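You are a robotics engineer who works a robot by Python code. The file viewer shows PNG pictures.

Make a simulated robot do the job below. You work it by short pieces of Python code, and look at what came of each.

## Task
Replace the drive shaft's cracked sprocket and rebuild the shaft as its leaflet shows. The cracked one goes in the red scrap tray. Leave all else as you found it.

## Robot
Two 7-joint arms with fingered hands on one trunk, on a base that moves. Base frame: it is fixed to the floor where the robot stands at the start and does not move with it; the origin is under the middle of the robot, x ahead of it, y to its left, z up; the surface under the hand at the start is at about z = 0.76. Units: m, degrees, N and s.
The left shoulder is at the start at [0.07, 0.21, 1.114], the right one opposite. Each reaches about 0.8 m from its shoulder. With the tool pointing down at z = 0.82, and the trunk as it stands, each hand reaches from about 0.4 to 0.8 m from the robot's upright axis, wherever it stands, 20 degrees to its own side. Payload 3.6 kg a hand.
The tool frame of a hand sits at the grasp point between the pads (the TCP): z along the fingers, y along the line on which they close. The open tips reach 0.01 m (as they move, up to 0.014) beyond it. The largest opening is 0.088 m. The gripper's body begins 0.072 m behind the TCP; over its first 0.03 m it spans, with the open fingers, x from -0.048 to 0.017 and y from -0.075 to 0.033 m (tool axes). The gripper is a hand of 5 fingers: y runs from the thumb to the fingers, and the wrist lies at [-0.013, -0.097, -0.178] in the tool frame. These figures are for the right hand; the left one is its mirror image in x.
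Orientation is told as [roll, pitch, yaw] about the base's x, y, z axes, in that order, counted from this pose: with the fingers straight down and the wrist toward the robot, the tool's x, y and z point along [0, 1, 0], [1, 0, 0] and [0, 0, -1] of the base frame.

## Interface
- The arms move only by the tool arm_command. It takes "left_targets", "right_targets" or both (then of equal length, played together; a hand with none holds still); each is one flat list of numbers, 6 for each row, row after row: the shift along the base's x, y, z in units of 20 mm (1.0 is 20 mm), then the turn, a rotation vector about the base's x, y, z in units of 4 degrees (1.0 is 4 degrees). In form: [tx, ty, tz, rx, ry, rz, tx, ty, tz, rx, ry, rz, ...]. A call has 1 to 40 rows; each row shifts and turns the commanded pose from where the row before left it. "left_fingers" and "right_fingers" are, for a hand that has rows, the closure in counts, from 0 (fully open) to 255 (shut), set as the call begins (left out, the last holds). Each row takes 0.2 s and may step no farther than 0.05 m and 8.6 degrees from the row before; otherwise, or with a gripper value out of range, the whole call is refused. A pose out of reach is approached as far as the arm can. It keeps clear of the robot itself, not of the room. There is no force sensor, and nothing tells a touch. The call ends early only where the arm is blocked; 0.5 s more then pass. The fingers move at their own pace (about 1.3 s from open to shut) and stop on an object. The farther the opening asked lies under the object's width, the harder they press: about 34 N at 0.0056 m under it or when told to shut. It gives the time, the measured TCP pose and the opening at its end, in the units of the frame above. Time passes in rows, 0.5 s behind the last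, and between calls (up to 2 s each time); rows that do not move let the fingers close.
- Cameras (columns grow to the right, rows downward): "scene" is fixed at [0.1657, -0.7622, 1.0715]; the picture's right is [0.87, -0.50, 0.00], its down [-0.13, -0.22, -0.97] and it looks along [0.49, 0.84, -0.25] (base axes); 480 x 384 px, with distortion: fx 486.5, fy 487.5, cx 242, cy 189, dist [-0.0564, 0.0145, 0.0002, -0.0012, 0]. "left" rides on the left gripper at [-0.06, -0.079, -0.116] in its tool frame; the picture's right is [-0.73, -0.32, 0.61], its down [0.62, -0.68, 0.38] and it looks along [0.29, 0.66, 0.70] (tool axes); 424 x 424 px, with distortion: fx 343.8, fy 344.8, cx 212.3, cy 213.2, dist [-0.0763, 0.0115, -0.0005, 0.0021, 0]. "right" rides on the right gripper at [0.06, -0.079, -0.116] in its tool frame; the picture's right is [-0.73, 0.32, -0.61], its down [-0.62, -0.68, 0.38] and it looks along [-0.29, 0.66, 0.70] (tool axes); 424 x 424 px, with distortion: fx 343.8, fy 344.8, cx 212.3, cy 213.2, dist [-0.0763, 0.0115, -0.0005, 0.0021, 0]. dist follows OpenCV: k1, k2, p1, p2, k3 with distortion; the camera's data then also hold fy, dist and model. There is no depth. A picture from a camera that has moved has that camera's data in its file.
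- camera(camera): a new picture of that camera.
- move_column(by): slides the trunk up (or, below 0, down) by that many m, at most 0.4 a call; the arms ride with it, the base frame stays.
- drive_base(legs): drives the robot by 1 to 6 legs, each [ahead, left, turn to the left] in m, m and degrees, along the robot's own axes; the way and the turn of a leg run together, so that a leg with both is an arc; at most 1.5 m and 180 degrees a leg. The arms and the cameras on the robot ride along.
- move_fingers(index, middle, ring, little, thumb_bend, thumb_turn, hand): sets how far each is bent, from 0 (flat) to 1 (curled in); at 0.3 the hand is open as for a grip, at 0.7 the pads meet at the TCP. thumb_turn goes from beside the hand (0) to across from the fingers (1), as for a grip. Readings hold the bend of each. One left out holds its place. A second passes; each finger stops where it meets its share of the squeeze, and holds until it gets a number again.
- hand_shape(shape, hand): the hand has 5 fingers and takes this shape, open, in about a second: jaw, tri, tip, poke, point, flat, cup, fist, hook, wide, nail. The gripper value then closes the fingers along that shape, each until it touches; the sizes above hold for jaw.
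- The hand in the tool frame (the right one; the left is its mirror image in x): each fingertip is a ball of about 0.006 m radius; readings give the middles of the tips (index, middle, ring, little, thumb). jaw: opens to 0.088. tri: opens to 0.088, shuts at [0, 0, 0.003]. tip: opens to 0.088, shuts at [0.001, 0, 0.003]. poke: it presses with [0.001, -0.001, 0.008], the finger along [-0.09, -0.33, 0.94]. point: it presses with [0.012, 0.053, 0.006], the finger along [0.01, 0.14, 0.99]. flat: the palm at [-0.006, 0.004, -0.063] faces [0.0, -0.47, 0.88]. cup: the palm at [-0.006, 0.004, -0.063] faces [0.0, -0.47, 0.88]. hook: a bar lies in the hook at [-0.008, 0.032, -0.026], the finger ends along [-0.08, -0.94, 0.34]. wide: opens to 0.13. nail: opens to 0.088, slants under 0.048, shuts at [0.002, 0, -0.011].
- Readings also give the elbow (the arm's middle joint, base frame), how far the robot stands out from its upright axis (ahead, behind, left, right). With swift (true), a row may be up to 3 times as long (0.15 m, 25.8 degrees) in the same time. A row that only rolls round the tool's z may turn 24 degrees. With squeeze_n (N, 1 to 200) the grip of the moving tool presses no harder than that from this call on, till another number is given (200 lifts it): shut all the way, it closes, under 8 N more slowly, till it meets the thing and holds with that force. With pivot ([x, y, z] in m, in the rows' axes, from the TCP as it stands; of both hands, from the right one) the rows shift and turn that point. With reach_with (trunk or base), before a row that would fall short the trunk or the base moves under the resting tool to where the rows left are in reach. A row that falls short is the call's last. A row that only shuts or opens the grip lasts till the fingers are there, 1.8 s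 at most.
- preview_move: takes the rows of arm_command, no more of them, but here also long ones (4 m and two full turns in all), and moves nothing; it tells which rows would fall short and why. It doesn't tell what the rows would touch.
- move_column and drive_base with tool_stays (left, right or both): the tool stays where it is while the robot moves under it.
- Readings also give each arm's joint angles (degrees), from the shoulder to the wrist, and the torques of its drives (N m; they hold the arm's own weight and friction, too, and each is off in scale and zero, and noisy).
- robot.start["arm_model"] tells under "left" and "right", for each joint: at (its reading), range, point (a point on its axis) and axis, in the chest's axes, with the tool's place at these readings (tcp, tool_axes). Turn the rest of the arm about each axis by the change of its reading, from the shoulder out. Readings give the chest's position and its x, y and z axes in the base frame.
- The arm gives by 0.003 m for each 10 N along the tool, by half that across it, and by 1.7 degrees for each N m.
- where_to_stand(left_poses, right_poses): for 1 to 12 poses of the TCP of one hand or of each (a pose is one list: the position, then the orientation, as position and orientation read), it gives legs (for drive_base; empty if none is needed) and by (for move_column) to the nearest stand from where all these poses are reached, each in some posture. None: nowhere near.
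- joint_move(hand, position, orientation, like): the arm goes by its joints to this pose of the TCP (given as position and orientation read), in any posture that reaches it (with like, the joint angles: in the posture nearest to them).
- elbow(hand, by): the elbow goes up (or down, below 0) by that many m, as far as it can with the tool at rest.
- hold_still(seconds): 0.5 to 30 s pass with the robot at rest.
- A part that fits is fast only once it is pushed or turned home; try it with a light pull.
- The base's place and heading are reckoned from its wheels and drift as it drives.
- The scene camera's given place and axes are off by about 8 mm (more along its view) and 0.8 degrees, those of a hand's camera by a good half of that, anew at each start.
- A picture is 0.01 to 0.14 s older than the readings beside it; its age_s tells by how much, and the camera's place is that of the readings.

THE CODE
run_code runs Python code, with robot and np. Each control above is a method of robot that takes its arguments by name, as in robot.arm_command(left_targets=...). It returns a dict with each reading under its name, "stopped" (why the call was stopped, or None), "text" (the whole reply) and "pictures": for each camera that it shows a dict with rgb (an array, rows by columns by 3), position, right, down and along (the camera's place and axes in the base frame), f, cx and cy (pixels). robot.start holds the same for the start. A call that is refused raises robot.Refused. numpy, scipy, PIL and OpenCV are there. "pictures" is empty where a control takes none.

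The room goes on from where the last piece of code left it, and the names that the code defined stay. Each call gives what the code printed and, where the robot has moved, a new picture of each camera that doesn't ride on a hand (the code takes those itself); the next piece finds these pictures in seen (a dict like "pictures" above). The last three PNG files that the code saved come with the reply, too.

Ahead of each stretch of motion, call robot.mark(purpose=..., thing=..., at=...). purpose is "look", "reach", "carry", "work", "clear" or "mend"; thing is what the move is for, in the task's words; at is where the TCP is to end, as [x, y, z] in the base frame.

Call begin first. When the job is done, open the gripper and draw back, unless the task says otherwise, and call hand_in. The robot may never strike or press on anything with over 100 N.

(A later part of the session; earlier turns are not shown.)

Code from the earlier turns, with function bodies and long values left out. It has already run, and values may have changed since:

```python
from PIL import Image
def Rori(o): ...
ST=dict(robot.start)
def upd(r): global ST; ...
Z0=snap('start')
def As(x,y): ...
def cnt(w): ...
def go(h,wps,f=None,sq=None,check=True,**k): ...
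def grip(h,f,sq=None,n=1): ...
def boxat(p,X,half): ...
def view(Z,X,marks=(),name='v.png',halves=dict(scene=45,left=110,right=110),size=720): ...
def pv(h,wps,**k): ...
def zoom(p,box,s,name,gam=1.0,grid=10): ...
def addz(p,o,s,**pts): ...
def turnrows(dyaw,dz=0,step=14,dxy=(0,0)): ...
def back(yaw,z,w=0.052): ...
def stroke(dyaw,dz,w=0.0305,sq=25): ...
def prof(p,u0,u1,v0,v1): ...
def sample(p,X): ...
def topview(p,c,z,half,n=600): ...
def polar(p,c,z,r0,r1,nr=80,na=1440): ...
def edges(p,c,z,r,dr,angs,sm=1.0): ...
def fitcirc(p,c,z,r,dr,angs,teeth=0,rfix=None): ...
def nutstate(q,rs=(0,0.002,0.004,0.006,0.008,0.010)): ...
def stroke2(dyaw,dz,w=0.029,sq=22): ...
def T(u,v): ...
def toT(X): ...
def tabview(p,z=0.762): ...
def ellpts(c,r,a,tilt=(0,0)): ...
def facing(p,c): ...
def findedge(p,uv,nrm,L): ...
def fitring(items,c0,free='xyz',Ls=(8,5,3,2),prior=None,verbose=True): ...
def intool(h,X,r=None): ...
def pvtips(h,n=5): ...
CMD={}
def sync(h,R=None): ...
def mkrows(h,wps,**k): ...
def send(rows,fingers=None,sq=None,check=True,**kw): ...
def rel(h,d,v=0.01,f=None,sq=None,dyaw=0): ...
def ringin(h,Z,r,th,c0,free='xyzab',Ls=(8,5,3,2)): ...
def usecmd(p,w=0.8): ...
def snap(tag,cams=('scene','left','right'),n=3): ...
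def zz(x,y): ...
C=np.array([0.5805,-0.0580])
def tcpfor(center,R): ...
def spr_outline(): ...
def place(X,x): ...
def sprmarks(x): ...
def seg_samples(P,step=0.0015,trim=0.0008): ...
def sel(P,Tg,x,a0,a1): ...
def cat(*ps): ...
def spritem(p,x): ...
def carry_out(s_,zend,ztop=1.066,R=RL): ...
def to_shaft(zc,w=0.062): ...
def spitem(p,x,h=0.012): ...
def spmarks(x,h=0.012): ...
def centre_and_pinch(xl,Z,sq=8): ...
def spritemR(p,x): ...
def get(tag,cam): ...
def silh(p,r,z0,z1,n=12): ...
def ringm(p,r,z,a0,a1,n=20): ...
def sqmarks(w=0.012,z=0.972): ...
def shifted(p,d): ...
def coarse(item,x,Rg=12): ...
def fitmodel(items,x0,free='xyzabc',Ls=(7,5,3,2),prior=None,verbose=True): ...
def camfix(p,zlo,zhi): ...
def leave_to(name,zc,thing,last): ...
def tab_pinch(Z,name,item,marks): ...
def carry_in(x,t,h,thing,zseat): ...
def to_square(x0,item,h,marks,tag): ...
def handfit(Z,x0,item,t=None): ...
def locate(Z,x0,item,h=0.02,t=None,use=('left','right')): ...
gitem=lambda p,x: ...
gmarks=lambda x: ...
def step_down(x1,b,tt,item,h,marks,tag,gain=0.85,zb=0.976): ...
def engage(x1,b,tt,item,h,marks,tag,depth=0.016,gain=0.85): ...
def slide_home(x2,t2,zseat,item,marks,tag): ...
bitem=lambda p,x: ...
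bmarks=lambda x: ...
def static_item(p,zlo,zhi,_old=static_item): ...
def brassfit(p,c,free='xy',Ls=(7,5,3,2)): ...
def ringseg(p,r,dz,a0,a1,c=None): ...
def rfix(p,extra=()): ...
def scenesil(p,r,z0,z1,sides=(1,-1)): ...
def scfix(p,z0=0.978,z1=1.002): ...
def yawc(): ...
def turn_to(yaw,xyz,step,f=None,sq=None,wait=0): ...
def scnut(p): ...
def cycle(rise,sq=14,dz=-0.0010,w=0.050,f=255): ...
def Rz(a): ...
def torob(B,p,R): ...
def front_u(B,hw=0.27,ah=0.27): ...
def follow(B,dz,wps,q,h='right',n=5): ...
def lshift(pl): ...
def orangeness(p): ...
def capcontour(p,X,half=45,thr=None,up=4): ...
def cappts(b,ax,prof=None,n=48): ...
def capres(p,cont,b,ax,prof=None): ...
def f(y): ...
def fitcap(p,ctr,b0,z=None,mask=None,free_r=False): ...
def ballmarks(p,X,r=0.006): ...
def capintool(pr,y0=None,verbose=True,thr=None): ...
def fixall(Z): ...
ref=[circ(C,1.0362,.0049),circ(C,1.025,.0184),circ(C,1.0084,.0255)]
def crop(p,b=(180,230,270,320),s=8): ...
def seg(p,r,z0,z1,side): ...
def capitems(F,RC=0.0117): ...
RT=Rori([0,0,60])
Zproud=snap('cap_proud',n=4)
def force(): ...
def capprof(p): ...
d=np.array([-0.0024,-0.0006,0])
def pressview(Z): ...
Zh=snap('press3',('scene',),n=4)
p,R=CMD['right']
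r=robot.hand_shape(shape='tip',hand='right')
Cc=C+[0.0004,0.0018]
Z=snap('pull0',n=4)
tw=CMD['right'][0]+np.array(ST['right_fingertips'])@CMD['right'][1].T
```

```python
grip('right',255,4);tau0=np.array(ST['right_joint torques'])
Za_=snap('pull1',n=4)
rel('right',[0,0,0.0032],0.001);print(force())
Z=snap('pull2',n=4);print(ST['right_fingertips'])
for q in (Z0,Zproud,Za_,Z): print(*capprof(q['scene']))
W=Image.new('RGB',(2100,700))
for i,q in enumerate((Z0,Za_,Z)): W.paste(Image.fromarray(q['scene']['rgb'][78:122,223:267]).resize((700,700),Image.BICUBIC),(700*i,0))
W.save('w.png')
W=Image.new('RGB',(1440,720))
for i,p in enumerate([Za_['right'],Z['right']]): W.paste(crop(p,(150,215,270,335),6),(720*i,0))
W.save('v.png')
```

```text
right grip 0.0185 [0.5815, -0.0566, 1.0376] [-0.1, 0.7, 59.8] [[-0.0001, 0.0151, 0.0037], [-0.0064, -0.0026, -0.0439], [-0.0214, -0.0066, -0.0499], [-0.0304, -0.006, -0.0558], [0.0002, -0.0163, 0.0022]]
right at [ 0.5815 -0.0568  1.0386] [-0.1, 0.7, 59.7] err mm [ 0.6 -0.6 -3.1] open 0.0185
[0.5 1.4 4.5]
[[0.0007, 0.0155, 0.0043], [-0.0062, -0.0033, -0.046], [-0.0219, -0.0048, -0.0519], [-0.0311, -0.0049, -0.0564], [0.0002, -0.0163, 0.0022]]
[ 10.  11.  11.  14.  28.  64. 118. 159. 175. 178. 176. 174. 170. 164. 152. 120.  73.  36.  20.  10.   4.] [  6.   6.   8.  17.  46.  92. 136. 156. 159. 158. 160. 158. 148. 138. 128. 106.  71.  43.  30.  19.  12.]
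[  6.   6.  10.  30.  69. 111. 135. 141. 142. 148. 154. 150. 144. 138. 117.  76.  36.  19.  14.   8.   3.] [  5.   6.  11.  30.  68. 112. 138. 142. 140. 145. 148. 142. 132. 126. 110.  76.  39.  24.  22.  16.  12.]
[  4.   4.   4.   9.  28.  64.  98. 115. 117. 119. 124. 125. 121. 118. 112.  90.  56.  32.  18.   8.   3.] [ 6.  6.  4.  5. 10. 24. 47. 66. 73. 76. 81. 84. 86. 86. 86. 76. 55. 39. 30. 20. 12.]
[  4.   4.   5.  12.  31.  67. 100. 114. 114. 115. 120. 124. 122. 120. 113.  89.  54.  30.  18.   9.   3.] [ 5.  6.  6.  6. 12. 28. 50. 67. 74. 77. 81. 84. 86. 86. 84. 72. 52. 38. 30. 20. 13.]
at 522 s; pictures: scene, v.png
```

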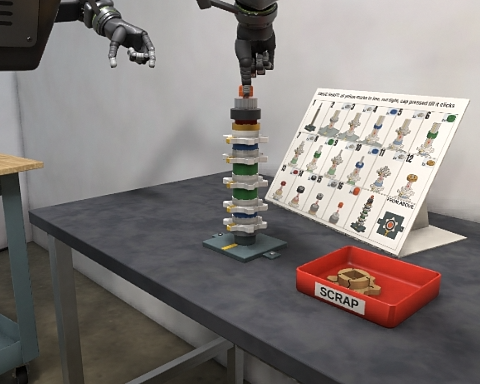

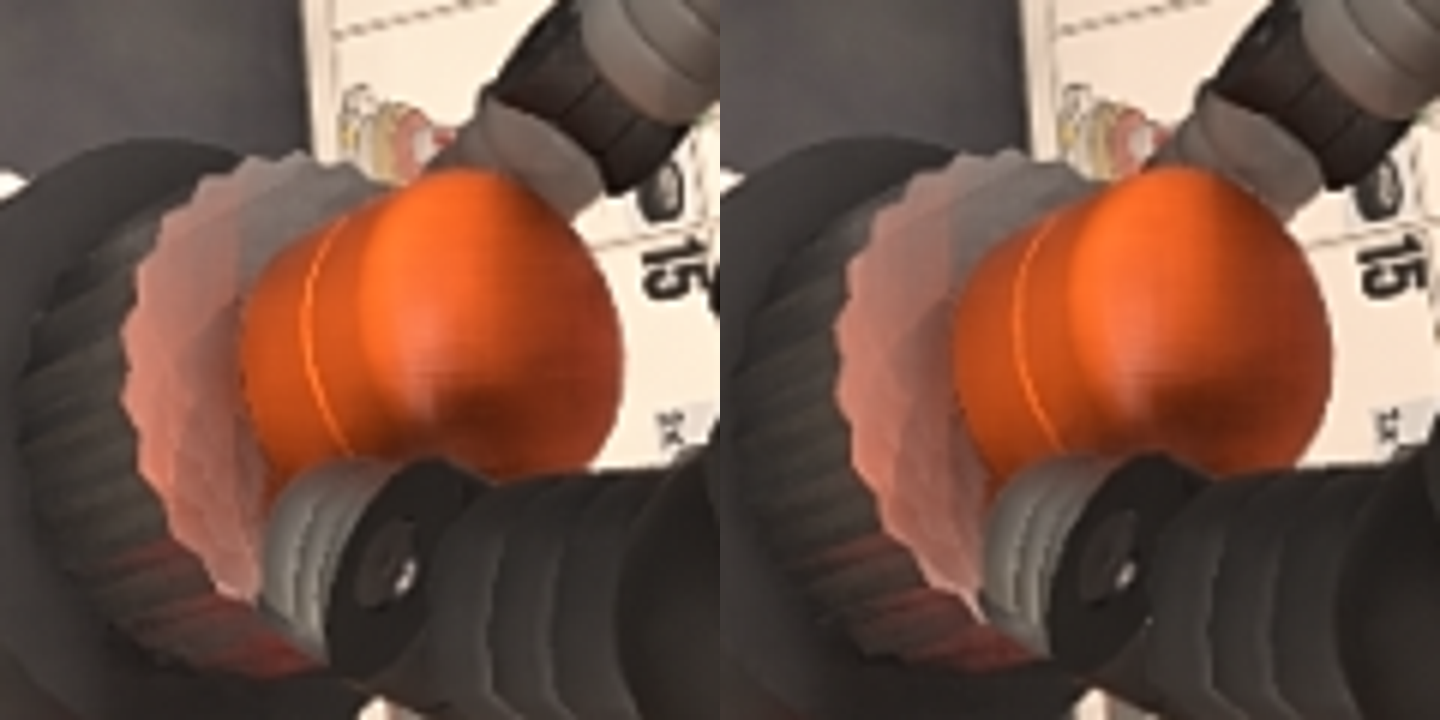

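View /workdir/runs/start0/w.png

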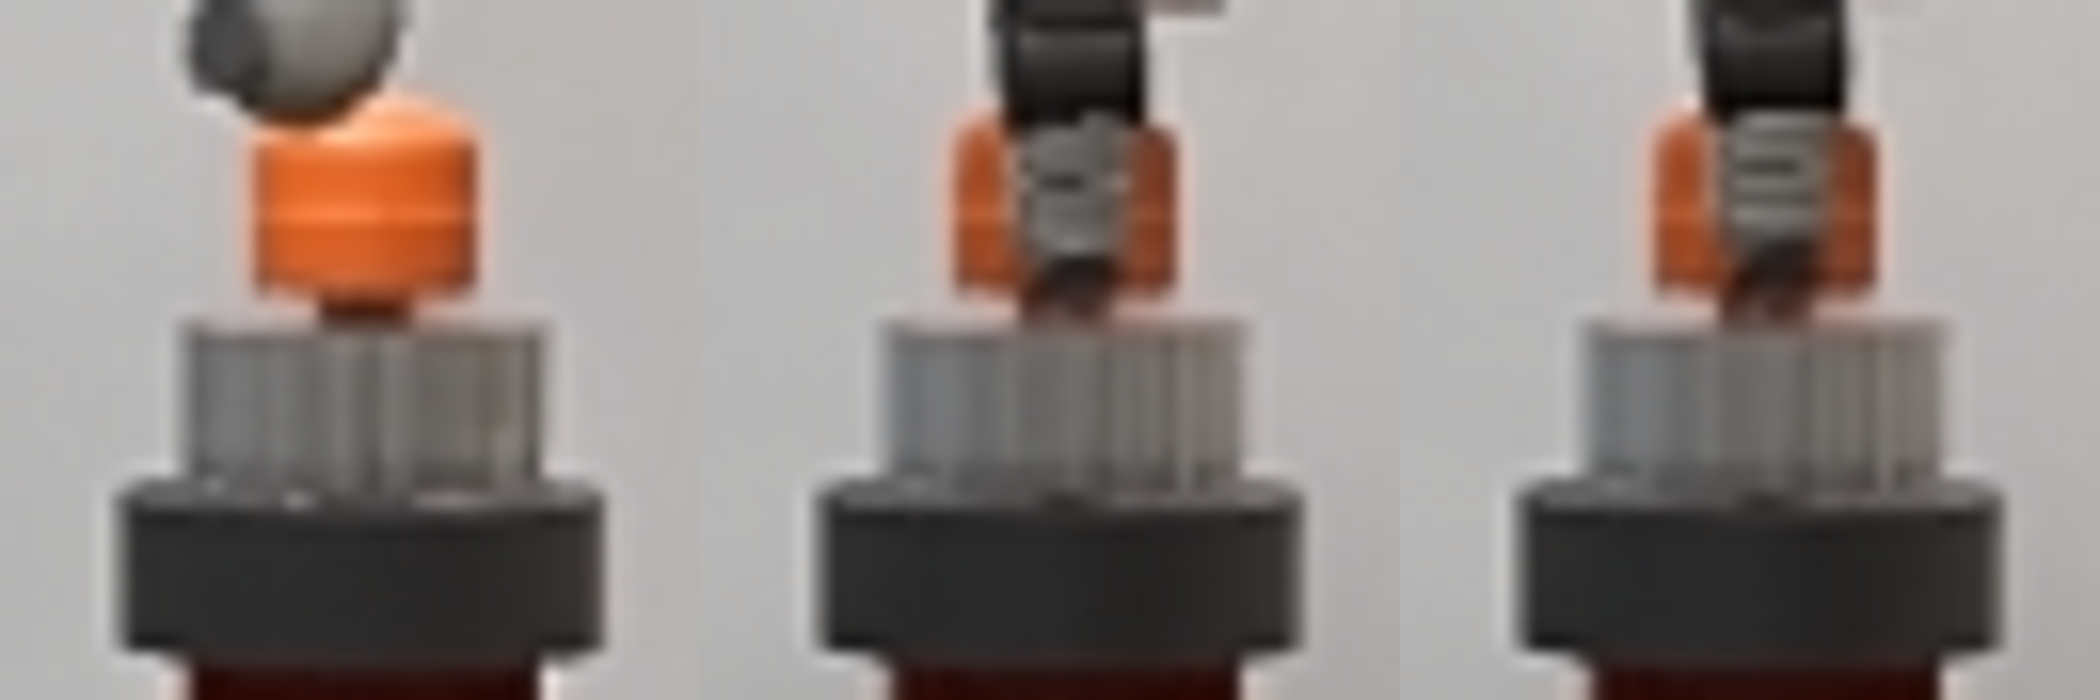

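View /workdir/runs/start0/v.png

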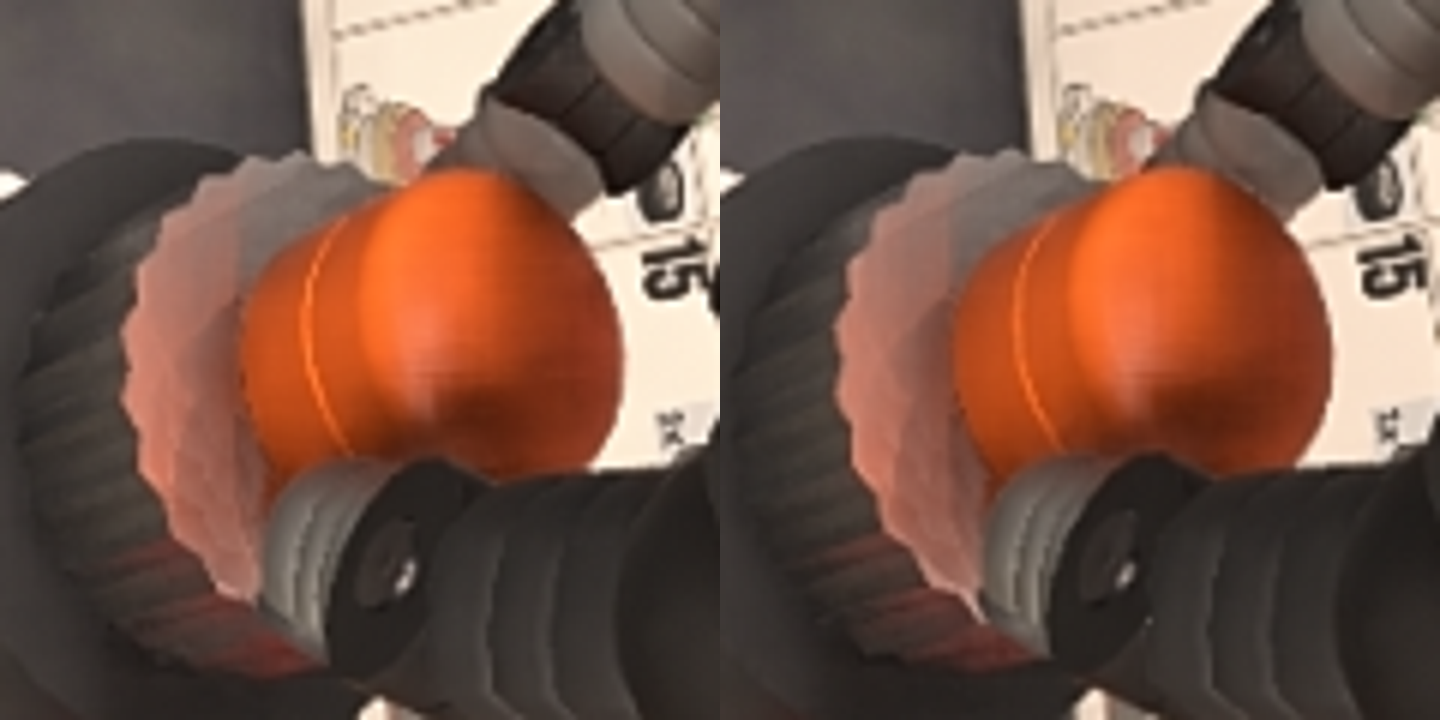

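```python
p,R=CMD['right']
E=np.array([0.55,-0.24,1.13])
robot.mark(purpose='clear',thing='orange cap',at=[float(v) for v in E])
grip('right',cnt(0.05),200,n=1)
go('right',[(p+[0,0,0.06],R,0.02),(E,Rori([0,0,40]),0.035)],f=0,blend=0.03)
Z=snap('final',n=6)
Image.fromarray(np.hstack([Z0['scene']['rgb'],Z['scene']['rgb']])).resize((1920,768),Image.BICUBIC).save('v.png')
ims=[Image.fromarray(q['scene']['rgb'][75:270,190:300]).resize((550,975),Image.BICUBIC) for q in (Z0,Z)]
W=Image.new('RGB',(1100,975));W.paste(ims[0],(0,0));W.paste(ims[1],(550,0));W.save('w.png')
Image.fromarray(np.hstack([Z['left']['rgb'],Z['right']['rgb']])).resize((1696,848),Image.BICUBIC).save('x.png')
print(*capprof(Z['scene']))
```

```text
right grip 0.0493 [0.5812, -0.0562, 1.0424] [-0.1, 0.7, 59.8] [[-0.0005, 0.0314, 0.0029], [-0.0071, -0.0025, -0.0397], [-0.0205, -0.0063, -0.0469], [-0.0309, -0.0059, -0.0544], [0.0004, -0.0321, 0.002]]
right at [ 0.5495 -0.2426  1.1296] [0.0, 0.7, 39.7] err mm [-0.5 -2.6 -0.4] open 0.0807
[  6.   6.   8.  22.  52.  96. 138. 164. 174. 176. 176. 174. 169. 164. 150. 118.  71.  35.  18.   8.   2.] [  6.   6.   8.  18.  46.  94. 138. 158. 159. 158. 160. 159. 150. 144. 134. 111.  75.  46.  30.  19.  12.]
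at 537 s; pictures: scene, v.png, w.png, x.png
```

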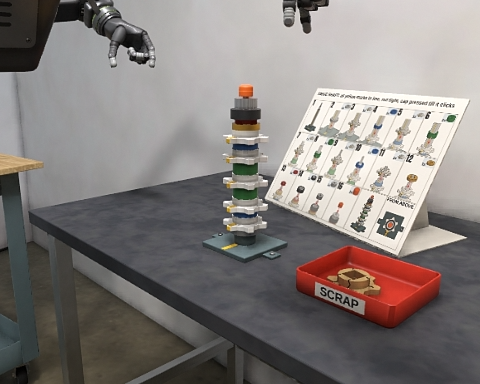

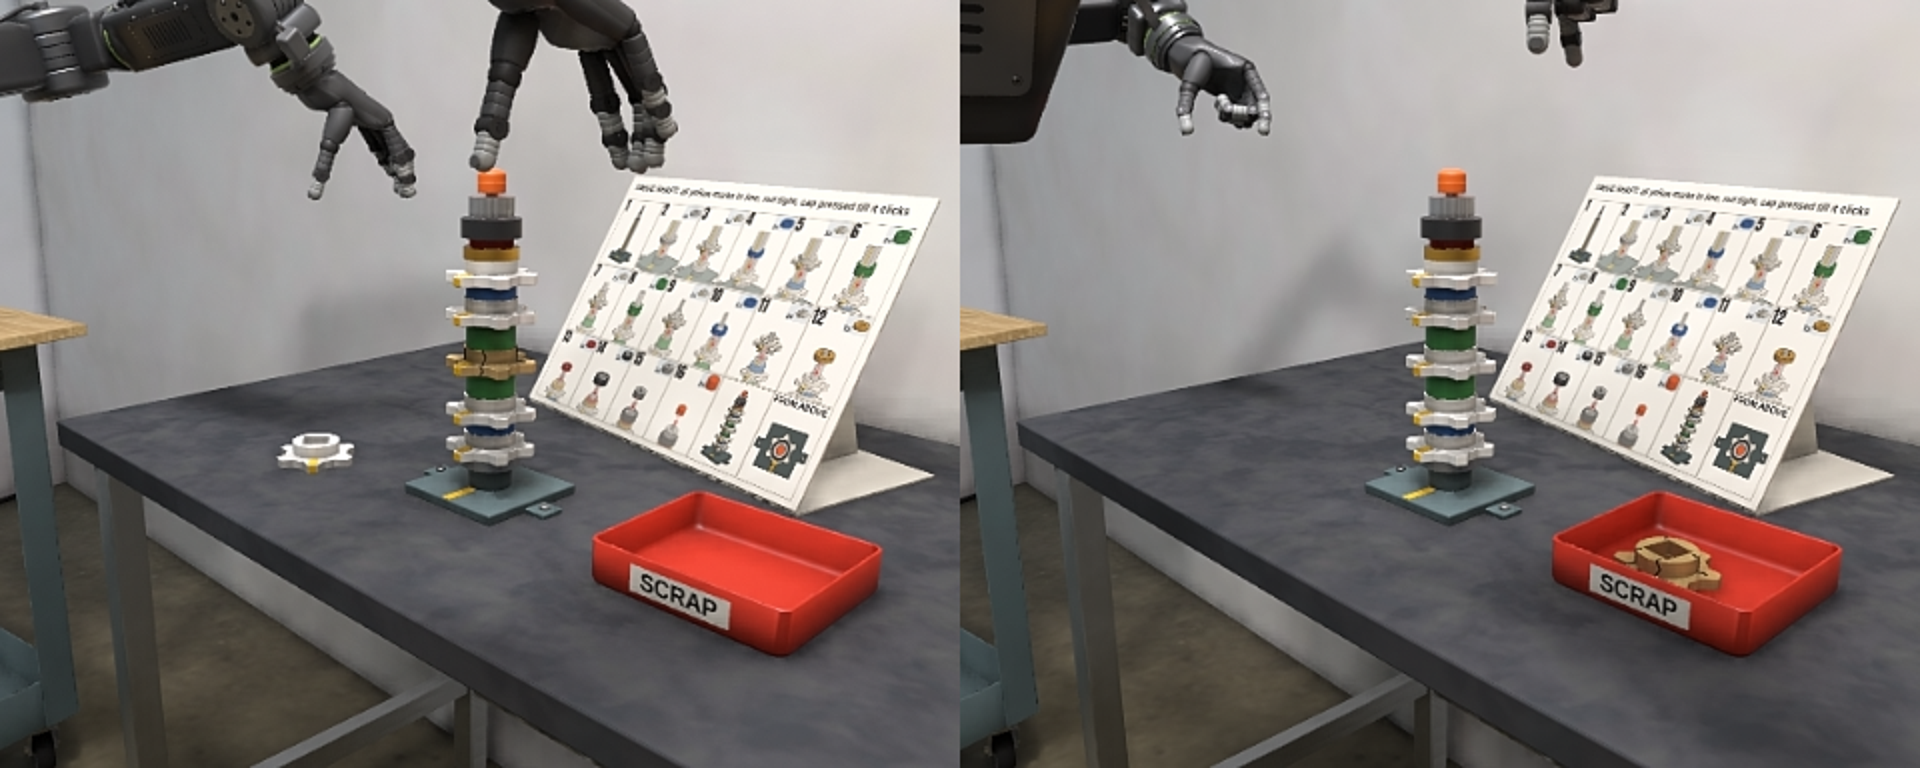

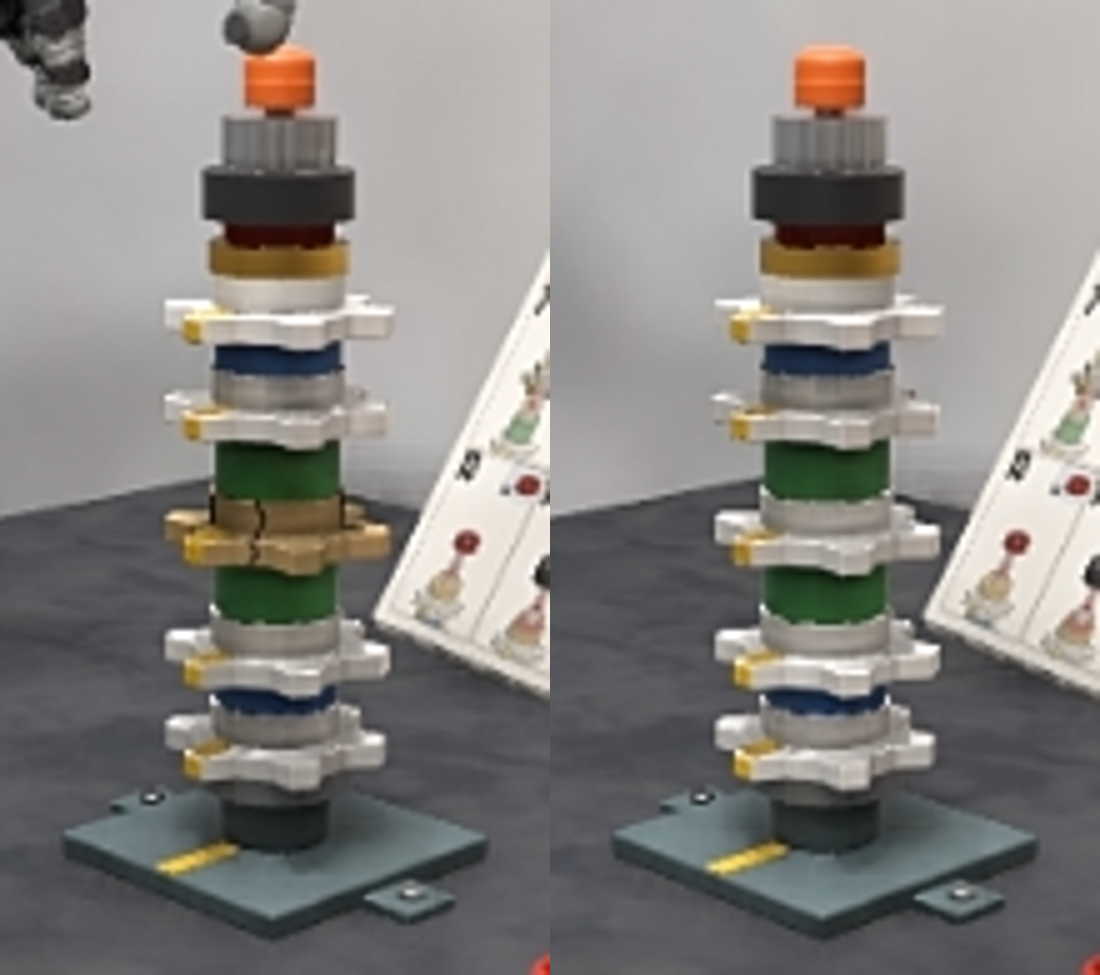

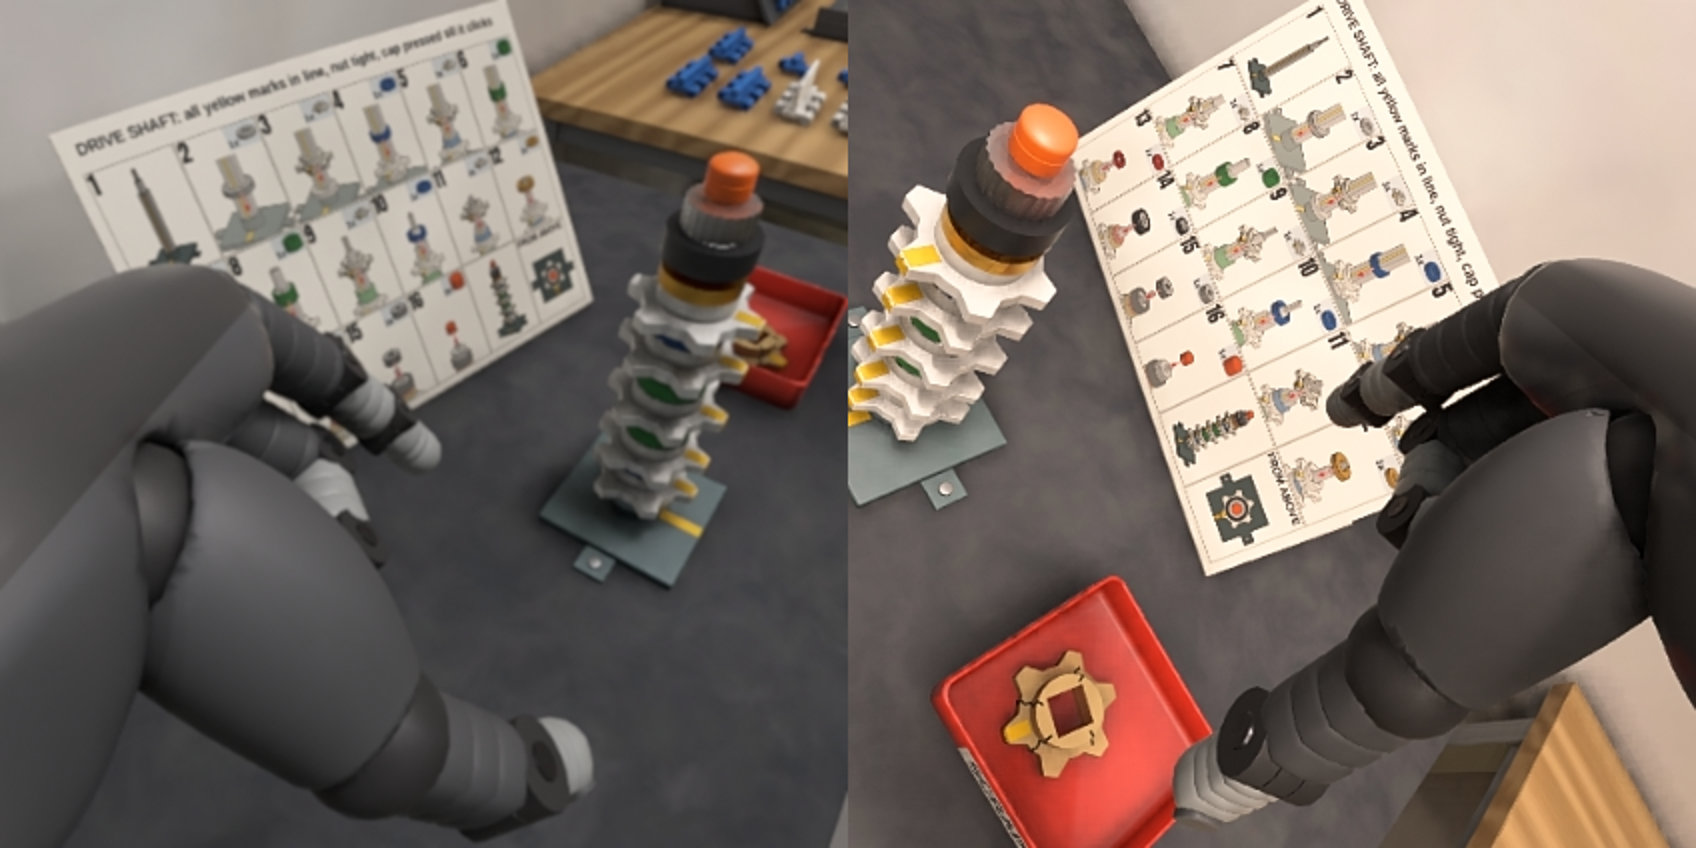

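Request:
hand_in()

```text
Handed in.
```

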